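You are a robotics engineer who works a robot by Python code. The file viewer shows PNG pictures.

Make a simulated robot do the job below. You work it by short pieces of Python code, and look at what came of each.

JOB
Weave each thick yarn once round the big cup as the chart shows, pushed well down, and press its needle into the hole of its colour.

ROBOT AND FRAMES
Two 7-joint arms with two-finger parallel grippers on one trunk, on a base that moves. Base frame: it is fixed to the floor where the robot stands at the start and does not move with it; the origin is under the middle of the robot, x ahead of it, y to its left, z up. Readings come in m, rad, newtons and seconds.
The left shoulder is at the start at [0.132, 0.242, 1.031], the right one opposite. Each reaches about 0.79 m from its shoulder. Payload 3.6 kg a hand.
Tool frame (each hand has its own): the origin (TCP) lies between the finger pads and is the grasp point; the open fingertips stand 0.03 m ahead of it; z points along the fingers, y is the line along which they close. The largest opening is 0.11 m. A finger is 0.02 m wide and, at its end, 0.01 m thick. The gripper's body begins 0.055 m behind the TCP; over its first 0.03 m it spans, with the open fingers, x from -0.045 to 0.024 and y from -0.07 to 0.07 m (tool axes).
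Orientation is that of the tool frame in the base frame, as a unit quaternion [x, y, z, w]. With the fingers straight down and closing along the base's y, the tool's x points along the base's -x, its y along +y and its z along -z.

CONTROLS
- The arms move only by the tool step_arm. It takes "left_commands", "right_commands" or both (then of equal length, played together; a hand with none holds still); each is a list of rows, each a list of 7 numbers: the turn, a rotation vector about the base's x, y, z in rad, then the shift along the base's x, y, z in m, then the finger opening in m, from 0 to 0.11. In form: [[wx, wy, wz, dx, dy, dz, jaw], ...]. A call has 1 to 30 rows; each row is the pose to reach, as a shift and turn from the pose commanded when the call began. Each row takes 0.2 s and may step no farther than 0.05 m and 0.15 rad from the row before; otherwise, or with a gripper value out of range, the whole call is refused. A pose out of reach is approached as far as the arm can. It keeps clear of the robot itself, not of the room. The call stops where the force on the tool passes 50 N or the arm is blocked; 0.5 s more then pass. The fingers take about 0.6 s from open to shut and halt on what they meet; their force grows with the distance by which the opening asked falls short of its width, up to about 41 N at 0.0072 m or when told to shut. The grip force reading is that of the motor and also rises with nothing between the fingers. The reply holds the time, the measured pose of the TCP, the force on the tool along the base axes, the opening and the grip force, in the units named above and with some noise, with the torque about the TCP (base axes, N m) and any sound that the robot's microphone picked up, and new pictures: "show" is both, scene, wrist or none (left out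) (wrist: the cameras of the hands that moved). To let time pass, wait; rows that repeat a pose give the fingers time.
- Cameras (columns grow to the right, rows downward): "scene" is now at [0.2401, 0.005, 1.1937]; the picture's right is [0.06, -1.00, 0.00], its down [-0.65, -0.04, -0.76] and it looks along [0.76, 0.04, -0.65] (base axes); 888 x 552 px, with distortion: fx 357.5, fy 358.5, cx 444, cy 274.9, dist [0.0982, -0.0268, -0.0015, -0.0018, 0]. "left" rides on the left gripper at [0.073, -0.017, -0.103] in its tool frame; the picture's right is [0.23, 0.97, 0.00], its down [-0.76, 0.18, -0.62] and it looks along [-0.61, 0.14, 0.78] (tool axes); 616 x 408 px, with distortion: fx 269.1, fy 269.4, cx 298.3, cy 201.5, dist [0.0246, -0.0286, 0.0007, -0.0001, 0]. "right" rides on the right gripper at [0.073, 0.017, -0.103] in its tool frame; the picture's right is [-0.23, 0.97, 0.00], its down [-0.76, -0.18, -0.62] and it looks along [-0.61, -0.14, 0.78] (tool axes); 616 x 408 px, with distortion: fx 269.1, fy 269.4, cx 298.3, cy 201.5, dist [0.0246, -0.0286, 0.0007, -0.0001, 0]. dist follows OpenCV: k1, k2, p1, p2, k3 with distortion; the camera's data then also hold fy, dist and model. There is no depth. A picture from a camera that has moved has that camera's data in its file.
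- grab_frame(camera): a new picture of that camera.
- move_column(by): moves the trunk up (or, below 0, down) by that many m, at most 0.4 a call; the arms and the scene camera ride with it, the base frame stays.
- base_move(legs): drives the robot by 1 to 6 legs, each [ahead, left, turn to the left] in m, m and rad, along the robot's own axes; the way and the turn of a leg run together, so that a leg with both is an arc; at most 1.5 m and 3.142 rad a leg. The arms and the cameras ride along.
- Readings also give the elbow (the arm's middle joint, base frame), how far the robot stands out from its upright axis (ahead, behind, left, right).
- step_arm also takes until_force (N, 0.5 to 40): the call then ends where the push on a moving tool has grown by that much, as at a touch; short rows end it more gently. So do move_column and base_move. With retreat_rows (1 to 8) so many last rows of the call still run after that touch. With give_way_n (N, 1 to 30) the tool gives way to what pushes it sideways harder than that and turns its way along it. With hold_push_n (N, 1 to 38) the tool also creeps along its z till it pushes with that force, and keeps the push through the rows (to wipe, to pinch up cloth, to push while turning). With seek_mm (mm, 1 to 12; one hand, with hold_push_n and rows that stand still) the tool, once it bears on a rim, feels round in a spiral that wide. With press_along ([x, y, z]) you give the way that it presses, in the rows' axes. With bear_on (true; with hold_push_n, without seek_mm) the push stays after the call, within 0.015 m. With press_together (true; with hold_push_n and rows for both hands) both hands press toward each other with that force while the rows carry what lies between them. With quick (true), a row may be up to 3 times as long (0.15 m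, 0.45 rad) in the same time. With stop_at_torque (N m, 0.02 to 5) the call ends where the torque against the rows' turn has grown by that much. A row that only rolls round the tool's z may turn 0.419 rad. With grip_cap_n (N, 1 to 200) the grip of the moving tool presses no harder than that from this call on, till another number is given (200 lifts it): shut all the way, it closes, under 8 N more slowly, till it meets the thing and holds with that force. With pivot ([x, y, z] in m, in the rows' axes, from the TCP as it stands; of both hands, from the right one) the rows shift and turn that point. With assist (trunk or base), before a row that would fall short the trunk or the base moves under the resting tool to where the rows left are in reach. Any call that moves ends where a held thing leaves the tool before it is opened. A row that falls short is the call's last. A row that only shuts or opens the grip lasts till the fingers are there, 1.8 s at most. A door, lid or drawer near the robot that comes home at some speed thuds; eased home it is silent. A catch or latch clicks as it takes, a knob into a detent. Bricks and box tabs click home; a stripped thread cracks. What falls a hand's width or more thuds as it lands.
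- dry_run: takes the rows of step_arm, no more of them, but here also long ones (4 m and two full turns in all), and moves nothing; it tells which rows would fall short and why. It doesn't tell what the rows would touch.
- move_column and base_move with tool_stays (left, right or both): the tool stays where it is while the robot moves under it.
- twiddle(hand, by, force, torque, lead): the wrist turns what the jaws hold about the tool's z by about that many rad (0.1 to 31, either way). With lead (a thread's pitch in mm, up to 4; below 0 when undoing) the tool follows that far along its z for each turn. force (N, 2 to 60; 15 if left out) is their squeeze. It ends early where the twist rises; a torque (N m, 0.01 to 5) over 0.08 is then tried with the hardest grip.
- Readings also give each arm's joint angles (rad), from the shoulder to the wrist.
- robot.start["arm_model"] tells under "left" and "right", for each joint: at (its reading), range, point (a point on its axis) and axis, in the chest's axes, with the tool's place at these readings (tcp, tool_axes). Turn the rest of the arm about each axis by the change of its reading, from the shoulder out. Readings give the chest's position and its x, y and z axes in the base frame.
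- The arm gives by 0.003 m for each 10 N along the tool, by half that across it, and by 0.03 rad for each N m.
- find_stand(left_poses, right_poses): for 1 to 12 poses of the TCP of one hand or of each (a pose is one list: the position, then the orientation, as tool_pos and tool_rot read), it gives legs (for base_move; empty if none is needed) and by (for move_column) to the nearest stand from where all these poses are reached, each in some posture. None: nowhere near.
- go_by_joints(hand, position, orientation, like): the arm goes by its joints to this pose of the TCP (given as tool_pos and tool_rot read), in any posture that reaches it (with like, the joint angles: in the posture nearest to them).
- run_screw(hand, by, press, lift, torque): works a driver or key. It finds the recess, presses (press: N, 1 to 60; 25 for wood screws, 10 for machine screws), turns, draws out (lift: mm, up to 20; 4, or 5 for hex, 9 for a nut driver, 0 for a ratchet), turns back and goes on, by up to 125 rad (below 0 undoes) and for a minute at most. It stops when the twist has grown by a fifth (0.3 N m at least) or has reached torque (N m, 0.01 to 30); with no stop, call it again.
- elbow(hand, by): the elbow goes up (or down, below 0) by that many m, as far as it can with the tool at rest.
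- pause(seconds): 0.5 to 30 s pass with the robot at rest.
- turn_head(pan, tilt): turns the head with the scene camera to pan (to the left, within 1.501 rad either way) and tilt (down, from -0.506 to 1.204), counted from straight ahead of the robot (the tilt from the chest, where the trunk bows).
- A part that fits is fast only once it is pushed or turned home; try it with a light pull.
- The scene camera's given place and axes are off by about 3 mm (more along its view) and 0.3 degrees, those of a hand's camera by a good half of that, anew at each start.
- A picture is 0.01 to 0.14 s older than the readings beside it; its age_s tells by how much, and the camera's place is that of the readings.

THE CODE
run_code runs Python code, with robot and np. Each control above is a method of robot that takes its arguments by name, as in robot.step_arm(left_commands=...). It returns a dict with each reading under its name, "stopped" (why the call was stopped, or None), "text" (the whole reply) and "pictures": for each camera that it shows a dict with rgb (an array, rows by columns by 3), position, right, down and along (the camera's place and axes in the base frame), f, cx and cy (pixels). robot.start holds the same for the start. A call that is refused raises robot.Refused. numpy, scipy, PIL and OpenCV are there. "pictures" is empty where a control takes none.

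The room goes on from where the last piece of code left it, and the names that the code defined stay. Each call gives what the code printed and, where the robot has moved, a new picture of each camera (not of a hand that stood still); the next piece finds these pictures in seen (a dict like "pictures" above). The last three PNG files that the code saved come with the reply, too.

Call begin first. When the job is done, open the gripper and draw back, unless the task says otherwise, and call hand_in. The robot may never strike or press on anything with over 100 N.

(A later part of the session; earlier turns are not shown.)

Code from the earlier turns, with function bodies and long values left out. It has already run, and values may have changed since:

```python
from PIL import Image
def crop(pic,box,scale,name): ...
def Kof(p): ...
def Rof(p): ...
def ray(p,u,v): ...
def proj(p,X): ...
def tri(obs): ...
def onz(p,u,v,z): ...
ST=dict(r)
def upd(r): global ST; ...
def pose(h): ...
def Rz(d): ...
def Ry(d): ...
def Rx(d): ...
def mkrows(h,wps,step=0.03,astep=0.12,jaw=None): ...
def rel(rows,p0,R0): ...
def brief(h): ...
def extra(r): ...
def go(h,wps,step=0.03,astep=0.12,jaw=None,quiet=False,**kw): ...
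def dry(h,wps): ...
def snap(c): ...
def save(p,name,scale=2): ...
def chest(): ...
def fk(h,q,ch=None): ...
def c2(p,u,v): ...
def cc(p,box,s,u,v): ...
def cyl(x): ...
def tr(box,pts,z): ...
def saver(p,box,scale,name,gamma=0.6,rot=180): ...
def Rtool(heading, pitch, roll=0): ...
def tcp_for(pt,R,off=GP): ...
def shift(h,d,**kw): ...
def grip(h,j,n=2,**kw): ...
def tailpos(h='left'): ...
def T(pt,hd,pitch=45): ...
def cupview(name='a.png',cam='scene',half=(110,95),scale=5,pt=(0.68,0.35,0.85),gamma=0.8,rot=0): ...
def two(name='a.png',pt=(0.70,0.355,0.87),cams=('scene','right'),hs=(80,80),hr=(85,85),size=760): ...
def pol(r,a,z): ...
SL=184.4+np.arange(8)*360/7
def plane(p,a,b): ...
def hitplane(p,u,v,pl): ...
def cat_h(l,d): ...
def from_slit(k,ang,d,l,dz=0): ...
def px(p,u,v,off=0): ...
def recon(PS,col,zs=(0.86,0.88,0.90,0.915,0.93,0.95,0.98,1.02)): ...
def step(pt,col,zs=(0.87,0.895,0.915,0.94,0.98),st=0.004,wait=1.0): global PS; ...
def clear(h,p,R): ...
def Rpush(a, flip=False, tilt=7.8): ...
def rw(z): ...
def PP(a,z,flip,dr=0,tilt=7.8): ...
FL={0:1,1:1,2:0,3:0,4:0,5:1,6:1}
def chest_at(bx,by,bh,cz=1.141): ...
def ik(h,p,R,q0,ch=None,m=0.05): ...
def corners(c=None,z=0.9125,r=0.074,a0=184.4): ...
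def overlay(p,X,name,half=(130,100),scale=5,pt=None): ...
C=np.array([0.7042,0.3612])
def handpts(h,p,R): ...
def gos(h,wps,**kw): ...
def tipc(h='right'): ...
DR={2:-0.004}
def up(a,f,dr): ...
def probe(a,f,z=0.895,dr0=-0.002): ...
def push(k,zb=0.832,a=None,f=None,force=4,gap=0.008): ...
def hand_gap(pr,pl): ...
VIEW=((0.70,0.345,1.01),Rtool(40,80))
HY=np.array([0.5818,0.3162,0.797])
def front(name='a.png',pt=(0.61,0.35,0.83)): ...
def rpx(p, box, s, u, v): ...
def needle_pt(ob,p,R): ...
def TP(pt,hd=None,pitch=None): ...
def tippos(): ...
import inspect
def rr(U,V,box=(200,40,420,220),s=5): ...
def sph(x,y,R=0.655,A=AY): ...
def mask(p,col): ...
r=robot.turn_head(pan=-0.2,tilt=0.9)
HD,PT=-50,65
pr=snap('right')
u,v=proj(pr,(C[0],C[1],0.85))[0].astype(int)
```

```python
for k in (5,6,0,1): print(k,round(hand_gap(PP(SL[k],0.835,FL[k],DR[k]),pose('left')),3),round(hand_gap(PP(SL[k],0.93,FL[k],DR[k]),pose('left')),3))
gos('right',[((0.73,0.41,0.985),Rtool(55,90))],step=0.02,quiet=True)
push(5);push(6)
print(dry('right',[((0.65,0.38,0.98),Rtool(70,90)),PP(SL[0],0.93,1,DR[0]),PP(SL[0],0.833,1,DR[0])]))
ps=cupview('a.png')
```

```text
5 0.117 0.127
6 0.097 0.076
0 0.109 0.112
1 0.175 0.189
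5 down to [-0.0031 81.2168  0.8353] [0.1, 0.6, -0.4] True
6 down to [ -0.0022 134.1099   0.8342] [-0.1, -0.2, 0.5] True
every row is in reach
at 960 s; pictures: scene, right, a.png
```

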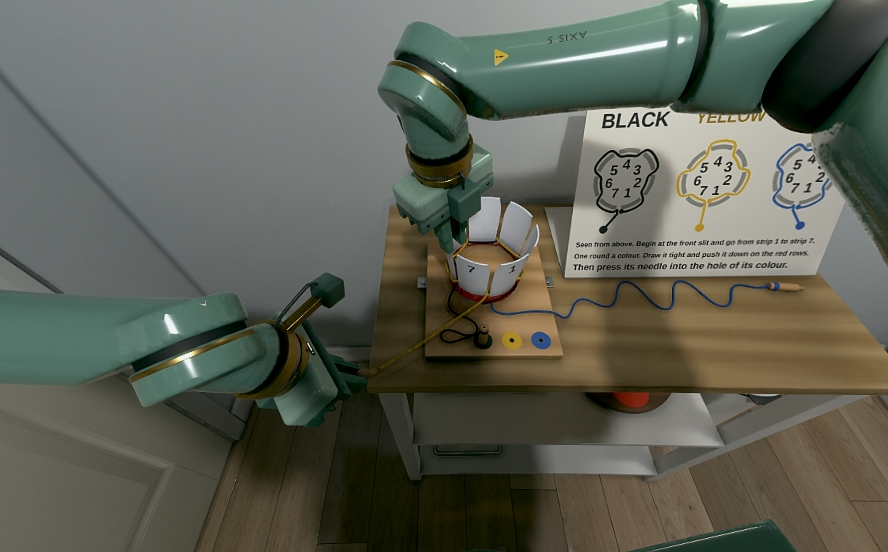

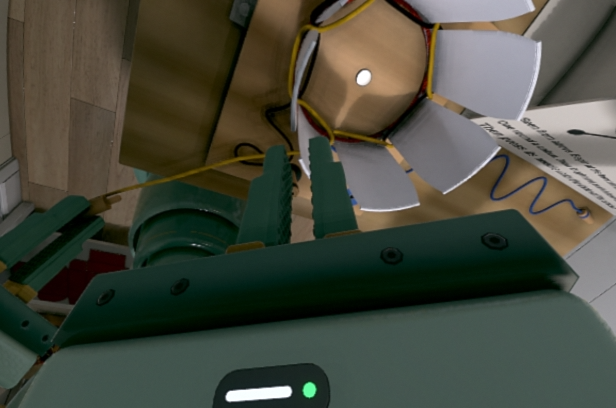

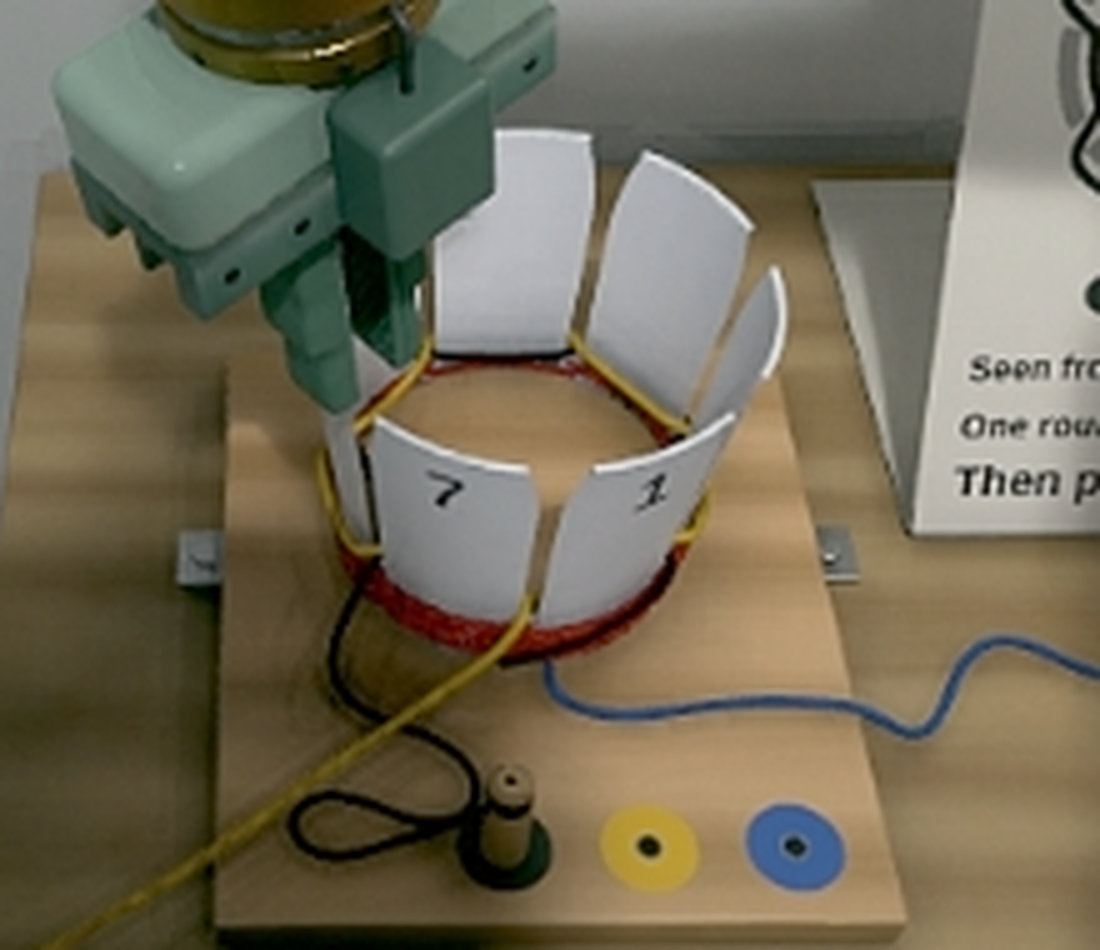

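```python
gos('right',[((0.65,0.38,0.98),Rtool(70,90))],step=0.02,quiet=True)
push(0)
gos('right',[((0.66,0.35,0.99),Rtool(45,90)),((0.68,0.35,0.99),Rtool(0,90))],step=0.02,quiet=True)
push(1)
gos('right',[((0.68,0.33,1.0),Rtool(0,88)),VIEW],step=0.02,quiet=True)
grip('right',0.11,3)
gos('left',[T((0.47,0.545,0.825),HD,PT)],step=0.004,quiet=True)
gos('left',[T((0.435,0.575,0.815),HD,PT)],step=0.003,until_force=3)
upd(robot.pause(seconds=0.5));print(tailpos(),ST['left_mean force'])
pr=snap('right');u,v=proj(pr,(C[0],C[1],0.85))[0].astype(int);crop(pr,(u-130,v-110,u+130,v+110),4,'b.png')
ps=cupview('a.png')
```

```text
0 down to [ -0.0028 184.0877   0.834 ] [-1.3, 1.3, 3.6] False
1 down to [ -0.0047 236.535    0.8351] [-0.4, -1.1, 2.3] True
[] right: p=[0.7033 0.3447 1.0121] q=[ 0.936  0.34   0.082 -0.028] F=[0.1, -0.5, -0.3] M=[0.01, -0.04, 0.02] open=0.1099 gf=0.0 J=[1.925, 0.714, -1.628, 1.761, -2.079, 1.756, 0.072] stop=None
["stopped in row 9 (left hand): the force on the tool changed by as much as was asked; the commanded pose now lies on the row's line, as far along as the tool got"]
left: p=[0.4609 0.5513 0.84  ] q=[ 0.886 -0.411  0.196  0.091] F=[1.7, -1.3, 0.2] M=[-0.04, -0.07, -0.01] open=0.0124 gf=41.1 J=[1.665, 0.724, -2.023, 2.358, -2.587, 1.08, 0.438] stop=stopped in row 9 (left hand): the force on the tool changed by as much as was asked; the commanded pose now lies on the row's line, as far along as the tool got
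[0.4543 0.5591 0.8201] [1.79, -1.59, 0.16]
at 998 s; pictures: scene, right, left, b.png, a.png
```

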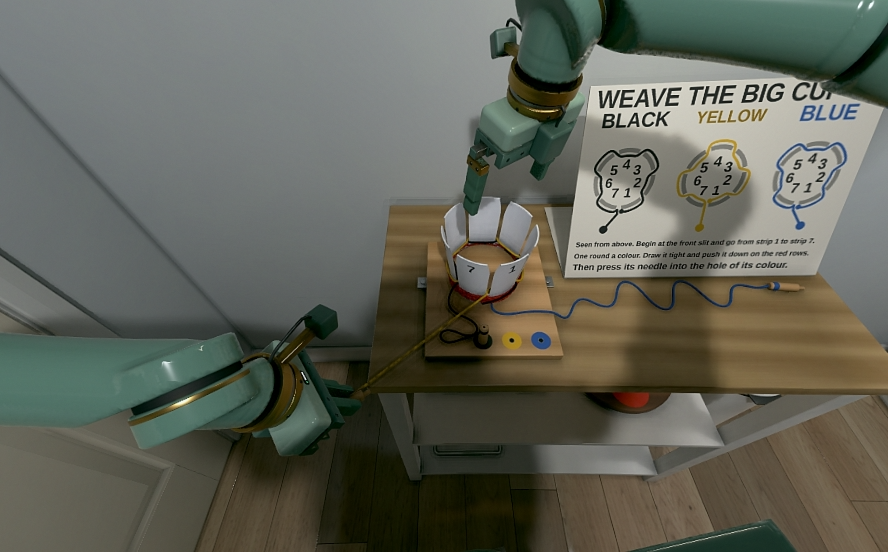

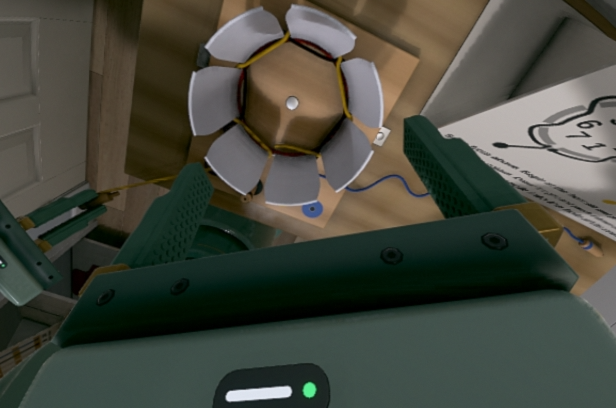

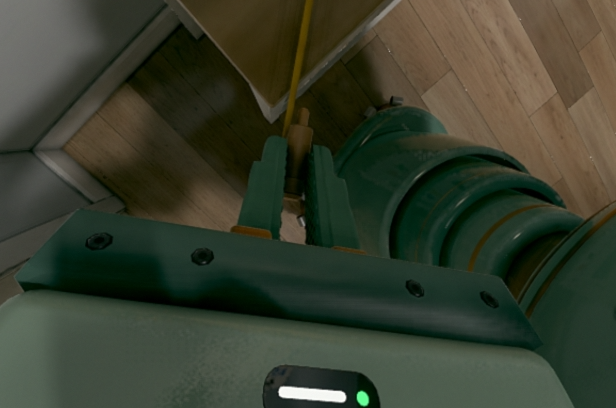

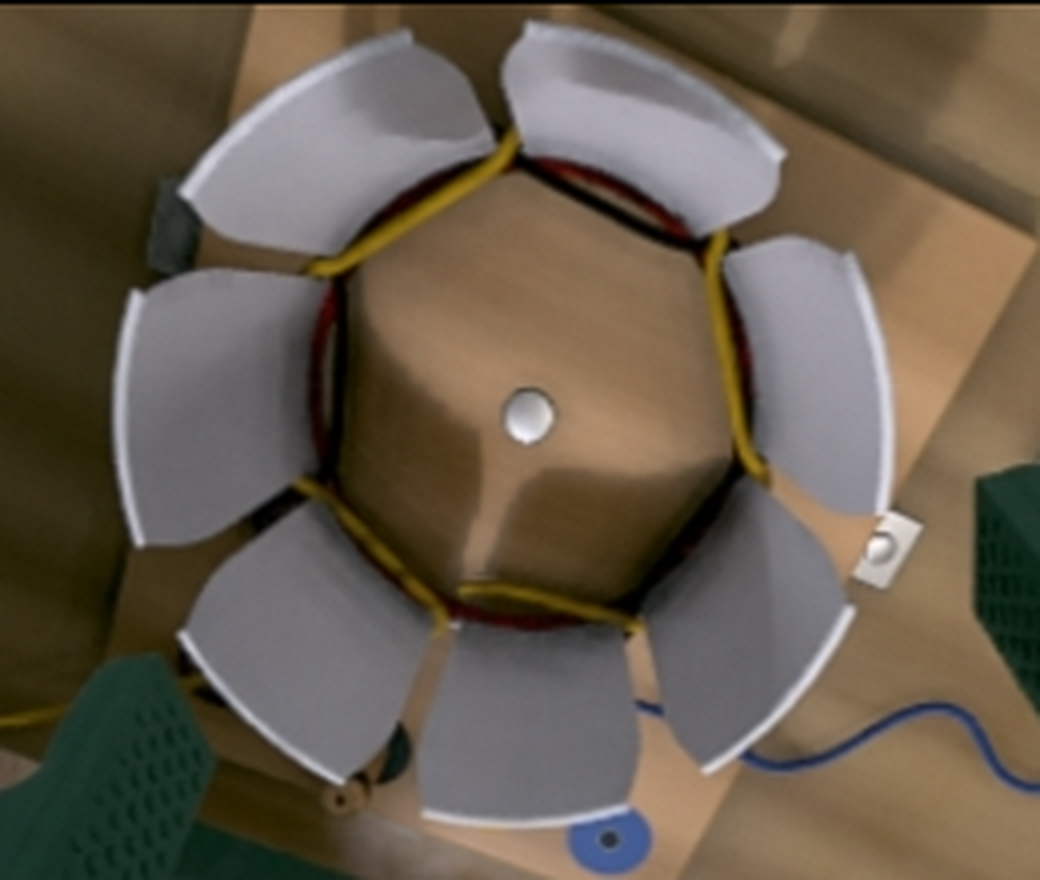

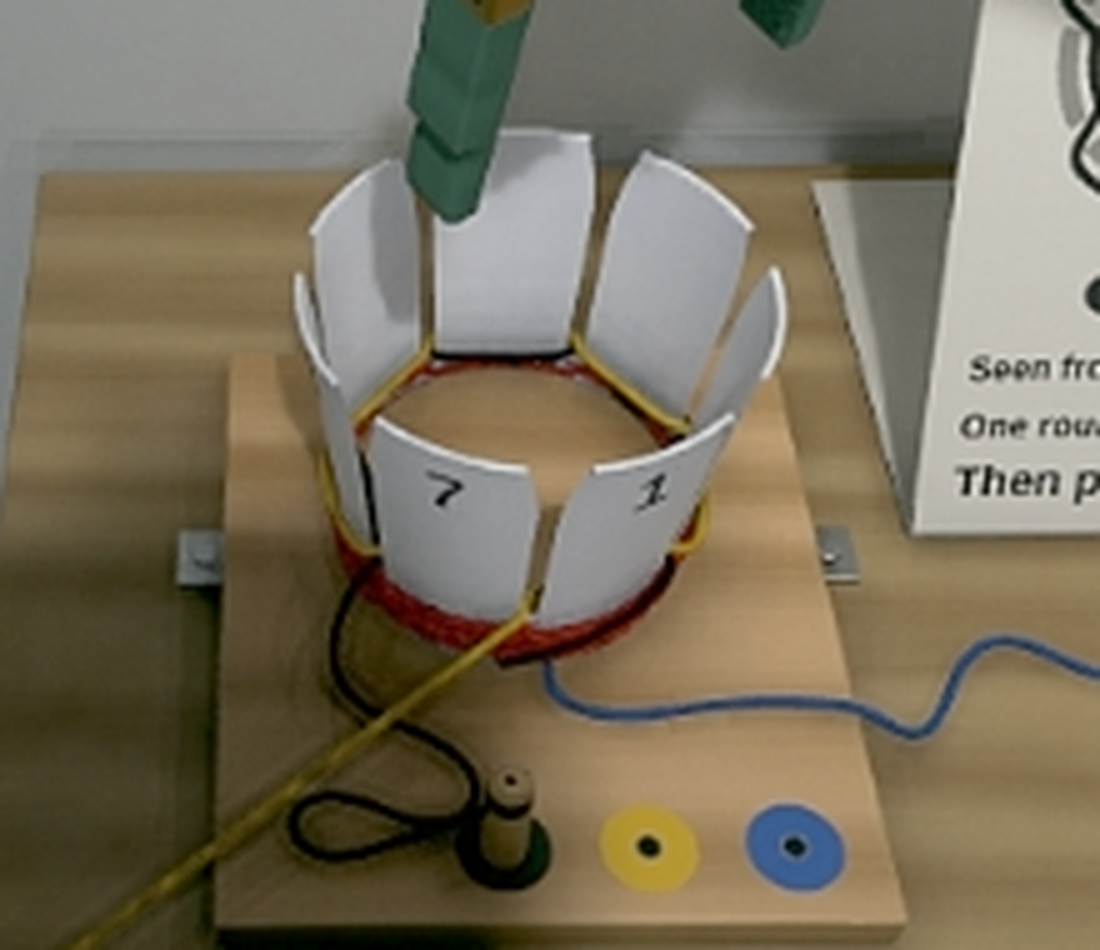

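```python
gos('left',[T((0.485,0.548,0.865),-50,72)],step=0.006,quiet=True)
gos('right',[((0.66,0.30,1.06),Rtool(55,65)),((0.62,0.20,1.09),Rtool(70,45))],step=0.02,quiet=True)
r=robot.base_move(legs=[[-0.041,-0.145,0],[0,0,-0.256]],tool_stays='left');upd(r);print(extra(r),ST['robot x, y, heading'],tailpos())
if not r['stopped']:
    r=robot.base_move(legs=[[-0.165,-0.06,0]],tool_stays='left');upd(r);print(extra(r),ST['robot x, y, heading'],tailpos(),brief('left'))
r=robot.turn_head(pan=0.35,tilt=0.85);upd(r)
print(brief('right'))
```

```text
[] [0.1352, 0.2286, 0.002] [0.4842 0.5485 0.8655]
[] [-0.031, 0.1695, 0.001] [0.4878 0.5475 0.8644] left: p=[0.4958 0.5377 0.883 ] q=[ 0.894 -0.42   0.143  0.065] F=[0.1, 0.3, -0.5] M=[-0.02, -0.02, 0.01] open=0.0124 gf=41.1 J=[1.909, 1.171, -2.021, 1.695, -1.723, 1.127, -0.74] stop=None
right: p=[ 0.3944 -0.1252  1.0887] q=[ 0.82   0.426  0.338 -0.178] F=[-0.4, -0.6, -0.6] M=[-0.01, -0.03, 0.07] open=0.1099 gf=0.1 J=[1.824, 1.599, -1.342, 2.239, -1.487, 1.241, -0.675] stop=None
at 1014 s; pictures: scene, right, left
```

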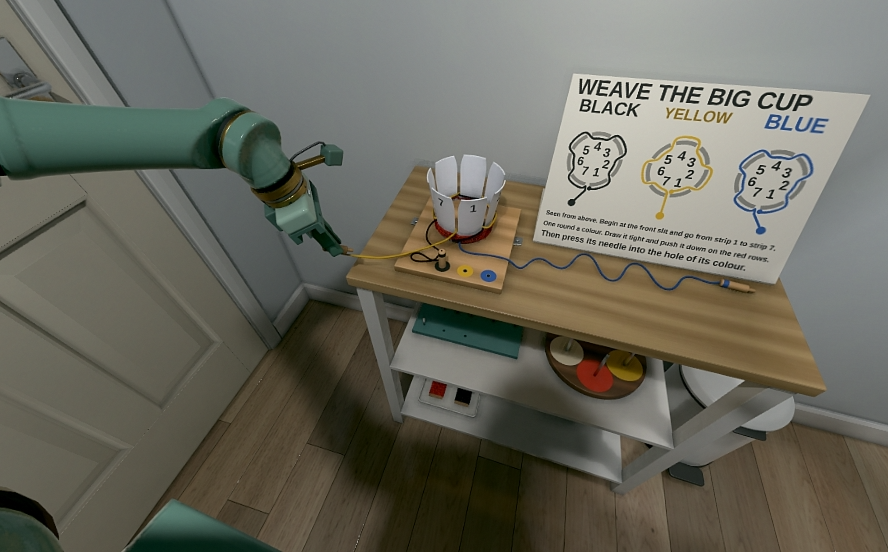

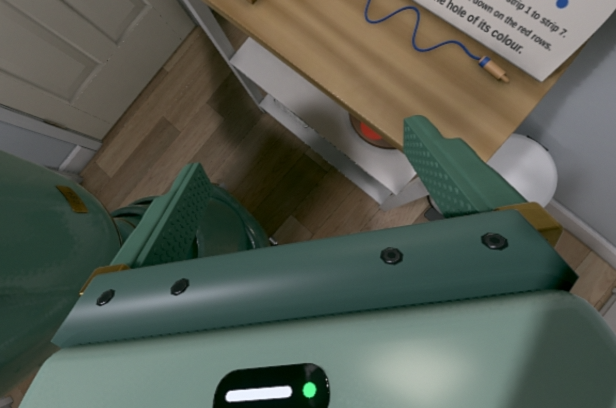

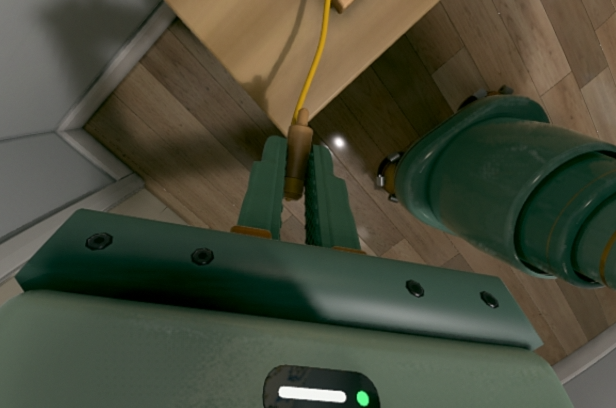

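```python
gos('left',[T((0.44,0.50,0.89),-55,72),T((0.405,0.45,0.925),-65,72),T((0.389,0.357,0.935),-70,72),T((0.403,0.27,0.905),-65,72),T((0.47,0.19,0.835),-50,68),T((0.475,0.17,0.812),-45,67)],step=0.006,quiet=True,margin=0.008)
HD,PT=-45,67
gos('left',[T((0.44,0.125,0.80),HD,PT)],step=0.003,until_force=3.5)
upd(robot.pause(seconds=1.5));print(tailpos(),ST['left_mean force'])
gos('right',[((0.52,0.0,1.04),Rtool(85,25)),((0.62,0.06,0.98),Rtool(95,15))],step=0.03,quiet=True);print(hand_gap(pose('right'),pose('left')))
PS=two()
```

```text
["stopped in row 13 (left hand): the force on the tool changed by as much as was asked; the commanded pose now lies on the row's line, as far along as the tool got"]
left: p=[0.4644 0.1367 0.8261] q=[ 0.905 -0.376  0.183  0.074] F=[1.6, 1.6, 0.6] M=[-0.01, -0.03, -0.03] open=0.0124 gf=40.6 J=[1.625, 0.241, -1.874, 1.696, -2.374, 1.143, 0.541] stop=stopped in row 13 (left hand): the force on the tool changed by as much as was asked; the commanded pose now lies on the row's line, as far along as the tool got
[0.4566 0.1447 0.8065] [1.86, 2.3, 0.2]
0.08678159211189133
at 1040 s; pictures: scene, right, left, a.png
```

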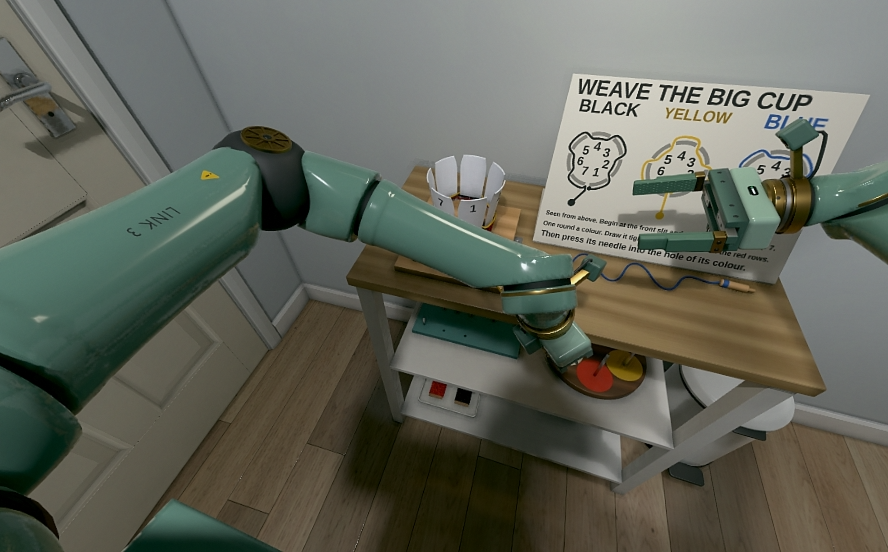

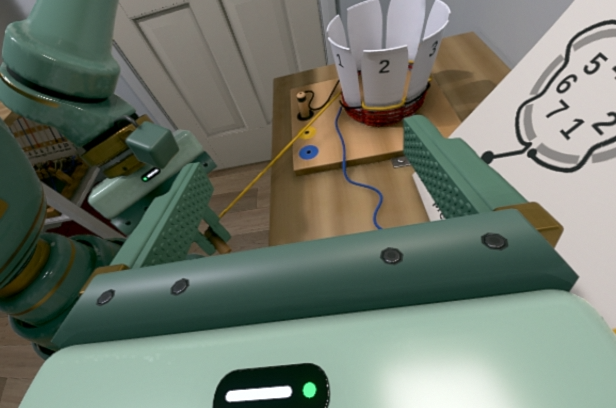

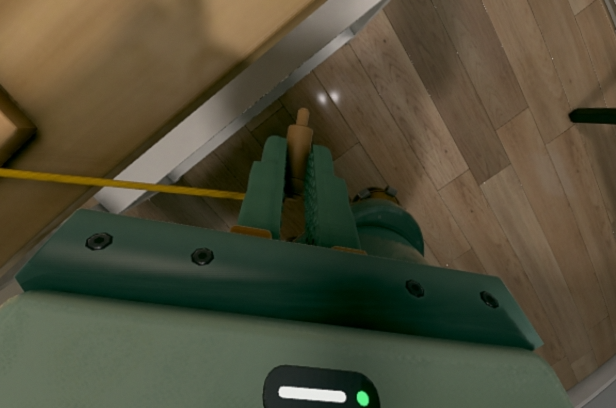

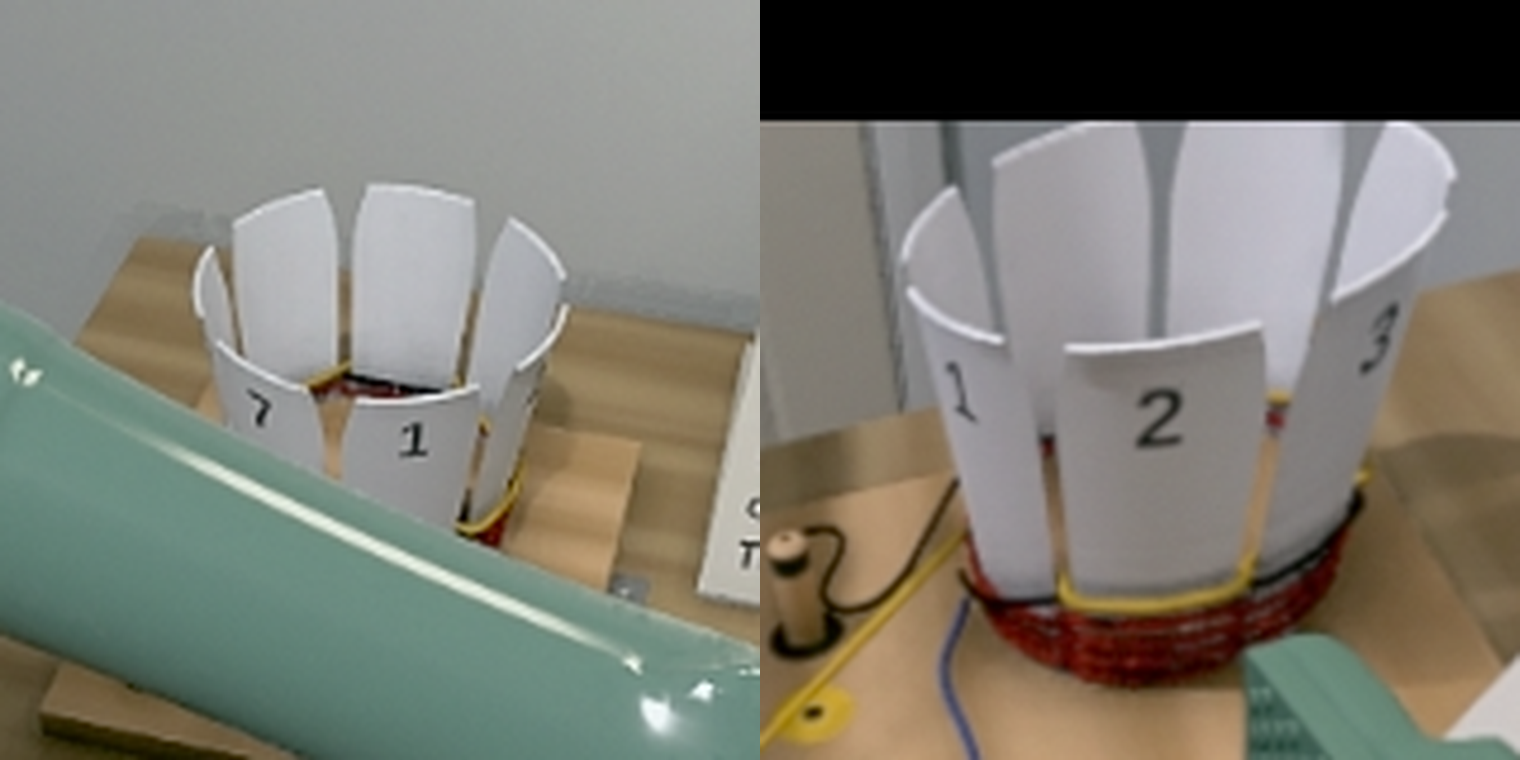

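```python
print(dry('right',[((0.66,0.07,0.96),Rtool(105,15))]))
gos('left',[T((0.455,0.19,0.82),-50,68),T((0.415,0.26,0.83),-70,75),T((0.405,0.30,0.825),-80,80)],step=0.006,quiet=True)
HYt=np.array([HY[0]+0.0025,HY[1]+0.002]);print(HYt)
w=[T((0.41,0.30,0.83),-105,110),T((0.42,0.29,0.85),-125,135),T((0.48,0.26,0.86),-125,135),TP((HYt[0],HYt[1],0.81),-125,135),TP((HYt[0],HYt[1],0.782),-125,135)]
print(dry('left',w),[float(round(clear('left',*x)['table'],3)) for x in w],[round(hand_gap(((0.66,0.07,0.96),Rtool(105,15)),x),3) for x in w])
p=snap('scene');u,v=proj(p,(0.55,0.33,0.80))[0].astype(int);crop(p,(u-90,v-80,u+90,v+80),5,'a.png')
```

```text
right hand would fall short: row 1 (row 1: the arm is stretched; short by 0.04 m and 0.14 rad; the last pose is in reach with the trunk moved by -0.25 m; with assist the robot looks for a place from which the rows are in reach)
[0.5843 0.3182]
every row is in reach [0.096, 0.089, 0.038, 0.023, -0.005] [np.float64(0.214), np.float64(0.216), np.float64(0.149), np.float64(0.115), np.float64(0.115)]
at 1047 s; pictures: scene, left, a.png
```

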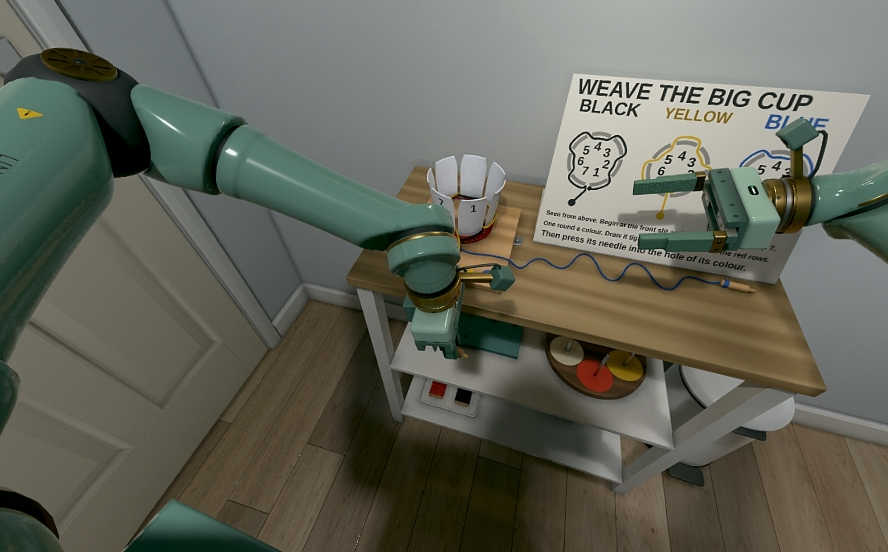

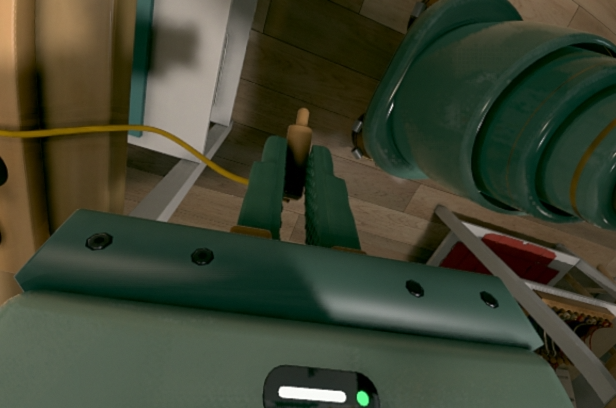

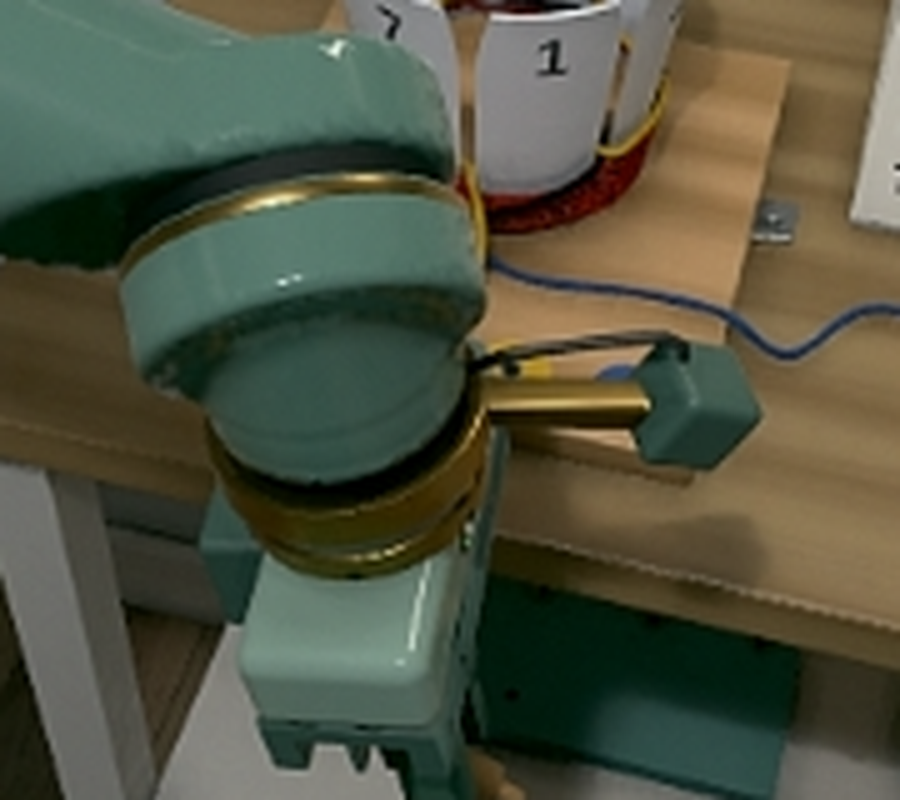

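```python
gos('left',[T((0.41,0.30,0.83),-105,110),T((0.42,0.30,0.84),-125,135)],step=0.006,astep=0.06,quiet=True)
HD,PT=-125,135
gos('left',[T((0.47,0.27,0.85),HD,PT)],step=0.005,quiet=True)
def ins(name='a.png',pt=(0.56,0.32,0.80)):
    pl=snap('left');pr=snap('right');u,v=proj(pr,pt)[0].astype(int)
    a=Image.fromarray((255*(pl['rgb']/255.)**0.7).astype(np.uint8)).crop((130,0,450,240)).resize((960,720),Image.LANCZOS).rotate(180)
    b=Image.fromarray((255*(pr['rgb']/255.)**0.8).astype(np.uint8)).crop((u-80,v-80,u+80,v+80)).resize((720,720),Image.LANCZOS)
    Image.fromarray(np.hstack([np.array(a),np.array(b)])).save(name);return pl,pr
pl,pr=ins();print(brief('left'))
```

```text
left: p=[0.4579 0.2522 0.8458] q=[-0.423  0.822  0.176  0.339] F=[0.1, -0.4, -0.2] M=[0.02, 0.04, 0.04] open=0.0124 gf=40.6 J=[1.976, -0.148, -2.354, 1.662, -2.29, 1.763, -0.923] stop=None
at 1054 s; pictures: scene, left, a.png
```

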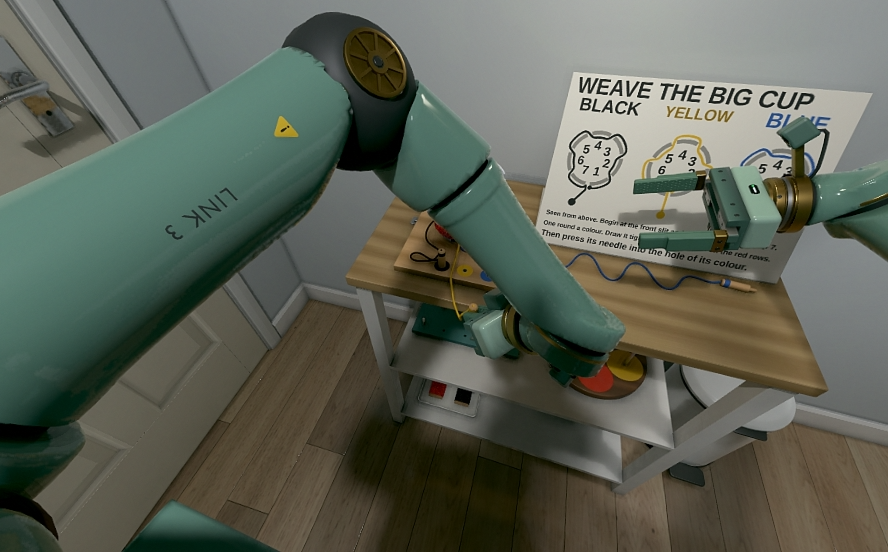

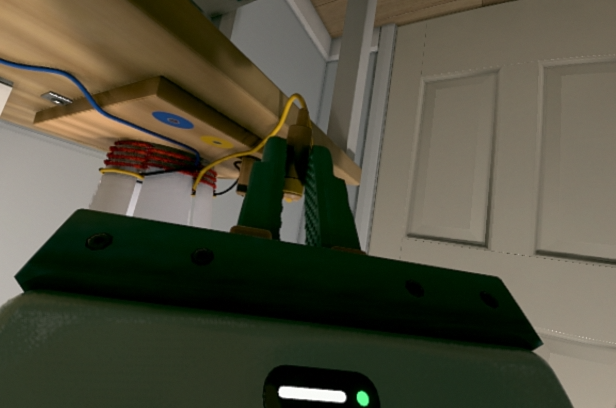

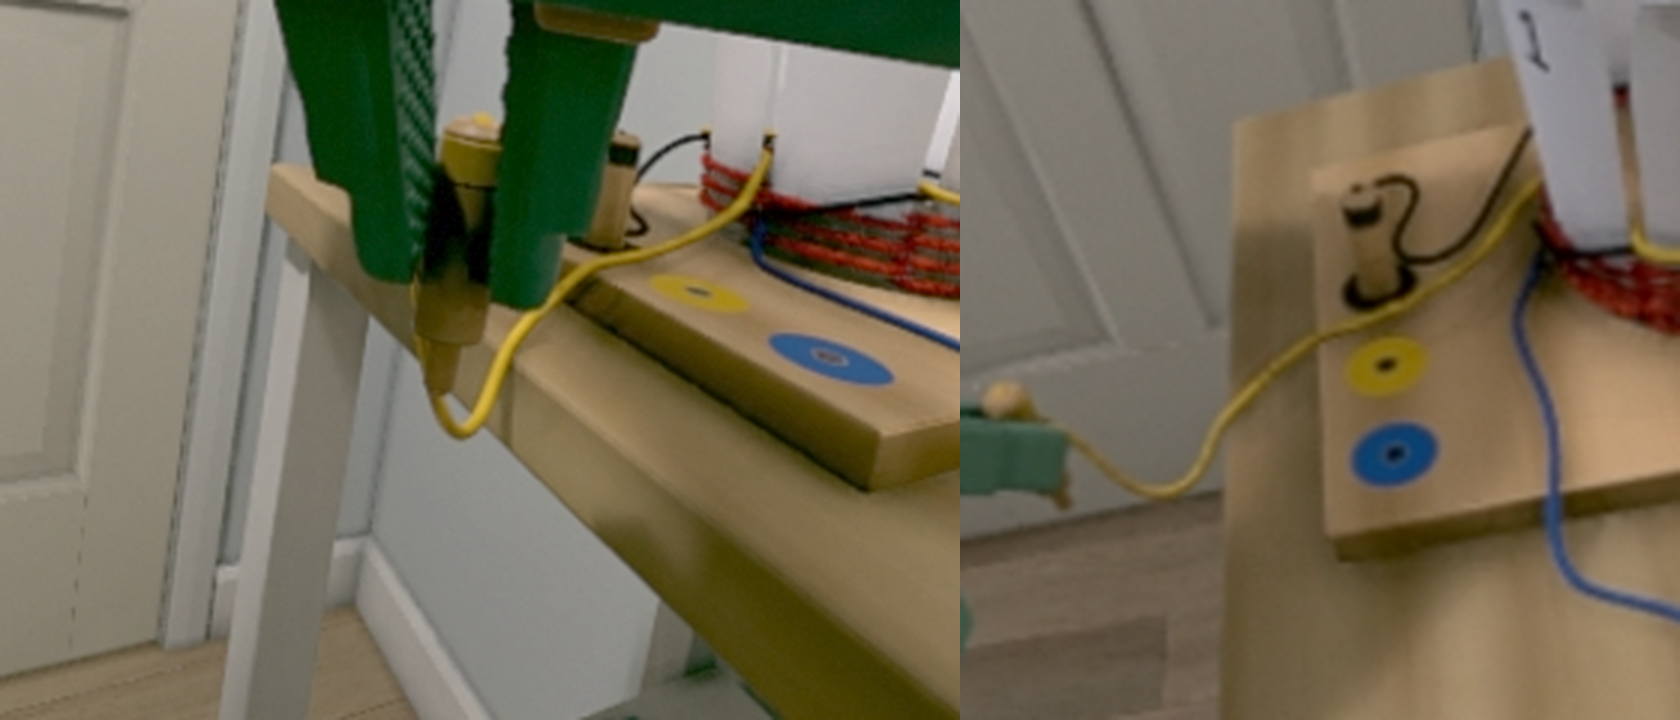

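```python
gos('left',[TP((0.52,0.27,0.812)),TP((0.565,0.29,0.812))],step=0.004,quiet=True,margin=0.005)
upd(robot.pause(seconds=0.5));pl,pr=ins();print(tippos())
```

```text
[0.5645 0.2868 0.8116]
at 1060 s; pictures: scene, left, a.png
```

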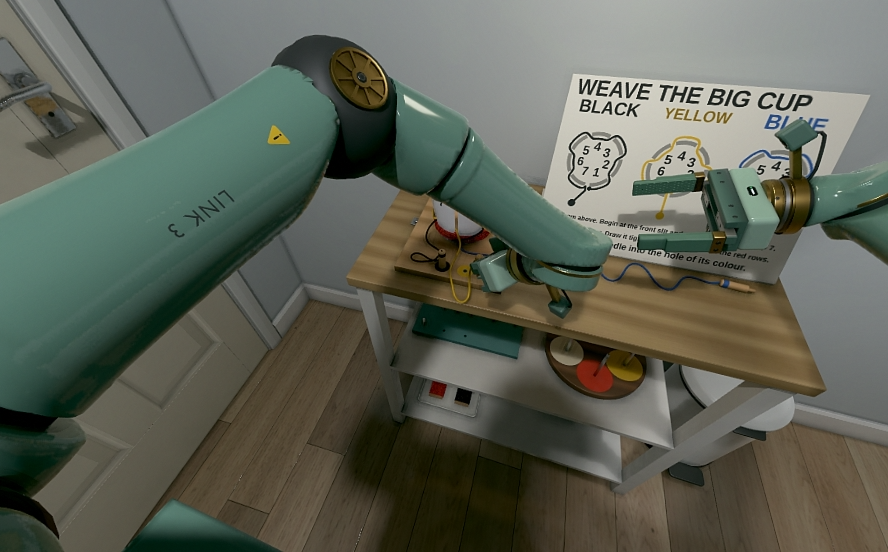

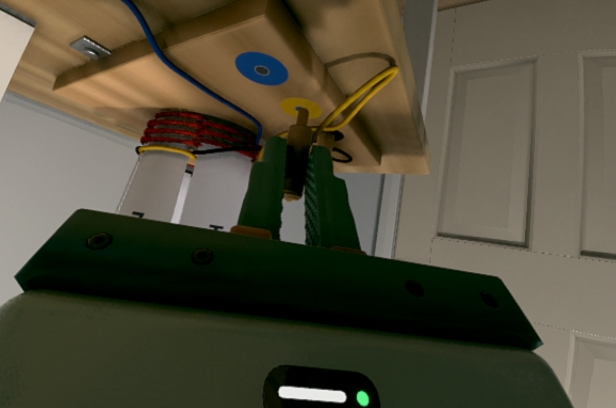

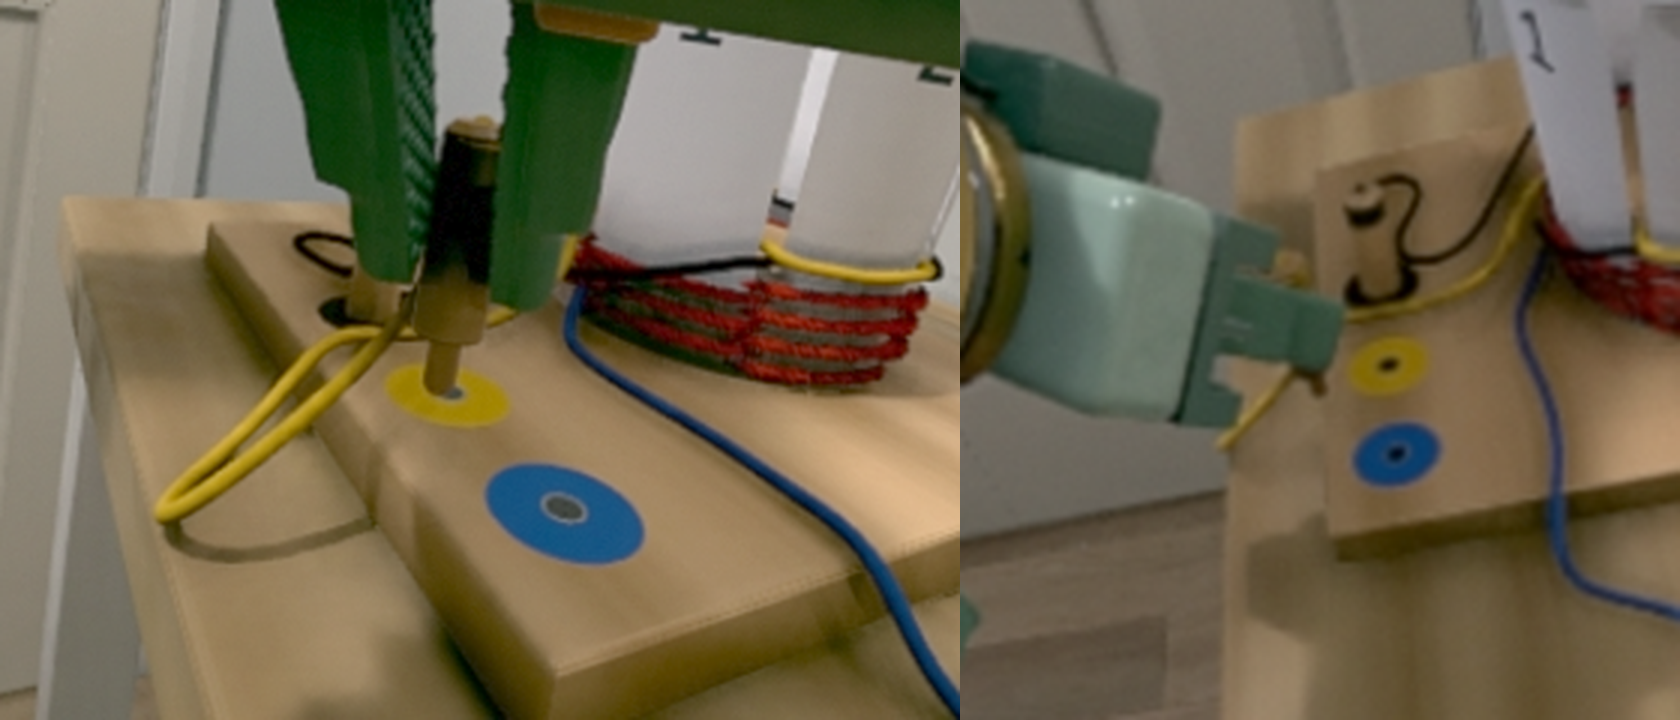

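```python
gos('left',[TP((HYt[0]-0.002,HYt[1]-0.002,0.808)),TP((HYt[0]-0.002,HYt[1]-0.002,0.803))],step=0.003,quiet=True,margin=0.003)
upd(robot.pause(seconds=0.5));pl,pr=ins('b.png');print(tippos())
bx=(260,50,350,140);saver(pl,bx,10,'a.png')
def rq(uv,box=bx,s=10): return ((box[2]-uv[0]-0.5)*s,(box[3]-uv[1]-0.5)*s)
print('tip',rq(proj(pl,tippos())[0]),'hole',rq(proj(pl,(HYt[0],HYt[1],0.794))[0]))
```

```text
[0.5831 0.3173 0.8028]
tip (np.float64(458.04781014805314), np.float64(286.26755070937475)) hole (np.float64(445.1949634339428), np.float64(418.13992044800455))
at 1064 s; pictures: scene, left, b.png, a.png
```

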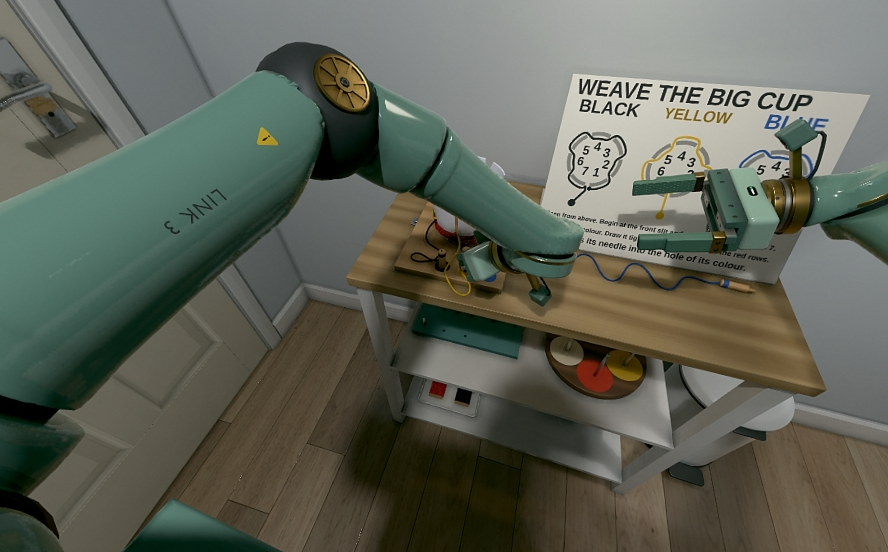

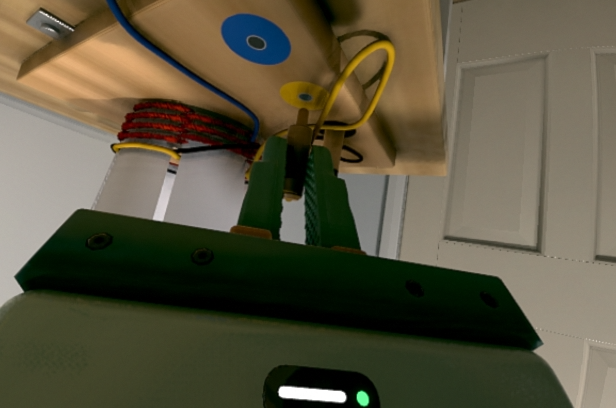

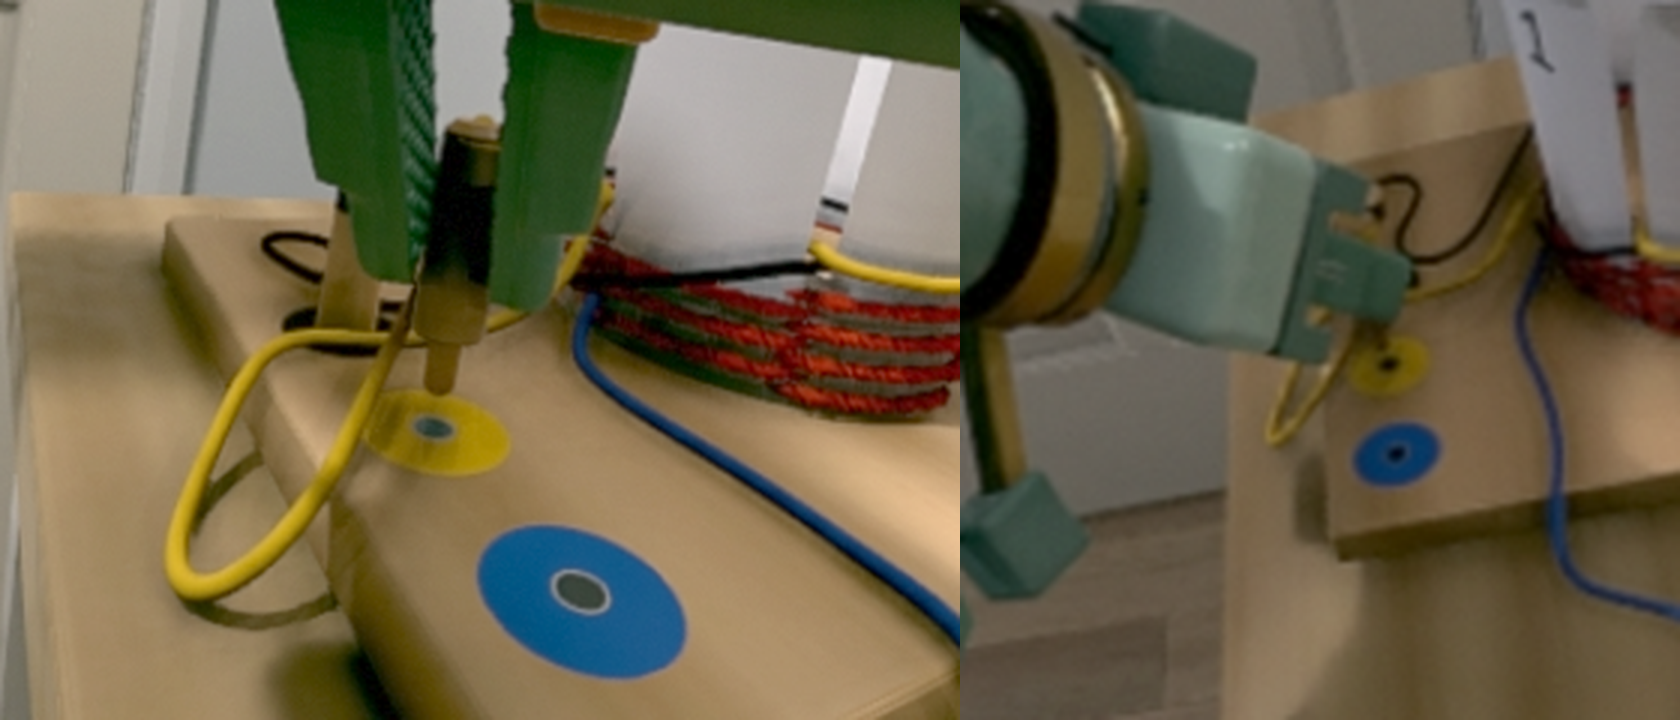

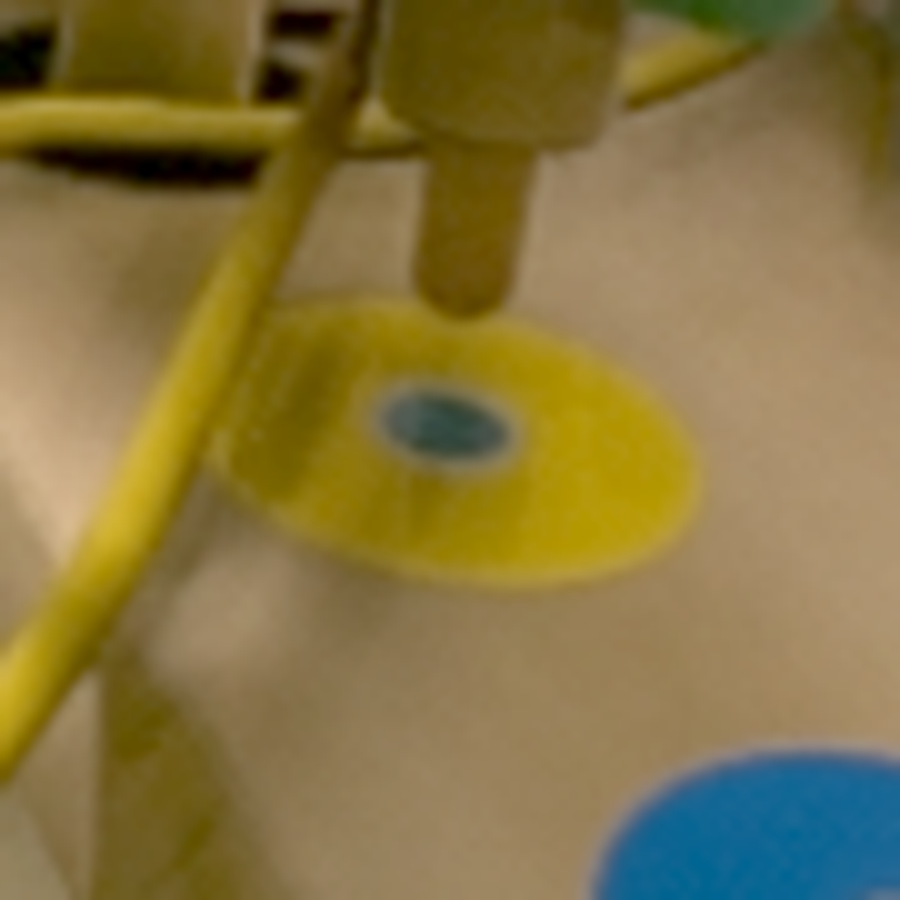

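```python
h_=onz(pl,bx[2]-445/10-0.5,bx[3]-424/10-0.5,0.794);print(h_)
tg=(HYt+h_[:2])/2
go('left',[TP((tg[0],tg[1],0.799))],step=0.002,quiet=True);upd(robot.pause(seconds=0.5));print(tippos())
go('left',[TP((tg[0],tg[1],0.786))],step=0.0015,until_force=4);upd(robot.pause(seconds=0.5));print(tippos(),ST['left_mean force'])
pl=snap('left');saver(pl,bx,10,'a.png')
```

```text
[0.584  0.3176 0.794 ]
[0.585  0.3185 0.7996]
["stopped in row 10 (left hand): the force on the tool changed by as much as was asked; the commanded pose now lies on the row's line, as far along as the tool got"]
left: p=[0.5701 0.3013 0.8387] q=[-0.423  0.82   0.175  0.344] F=[2.8, -1.3, -2.0] M=[-0.11, -0.08, -0.06] open=0.0124 gf=41.2 J=[1.868, -0.04, -2.389, 1.295, -2.325, 1.609, -1.204] stop=stopped in row 10 (left hand): the force on the tool changed by as much as was asked; the commanded pose now lies on the row's line, as far along as the tool got
[0.5837 0.3183 0.7889] [1.9, -1.11, -1.84]
at 1068 s; pictures: scene, left, a.png
```

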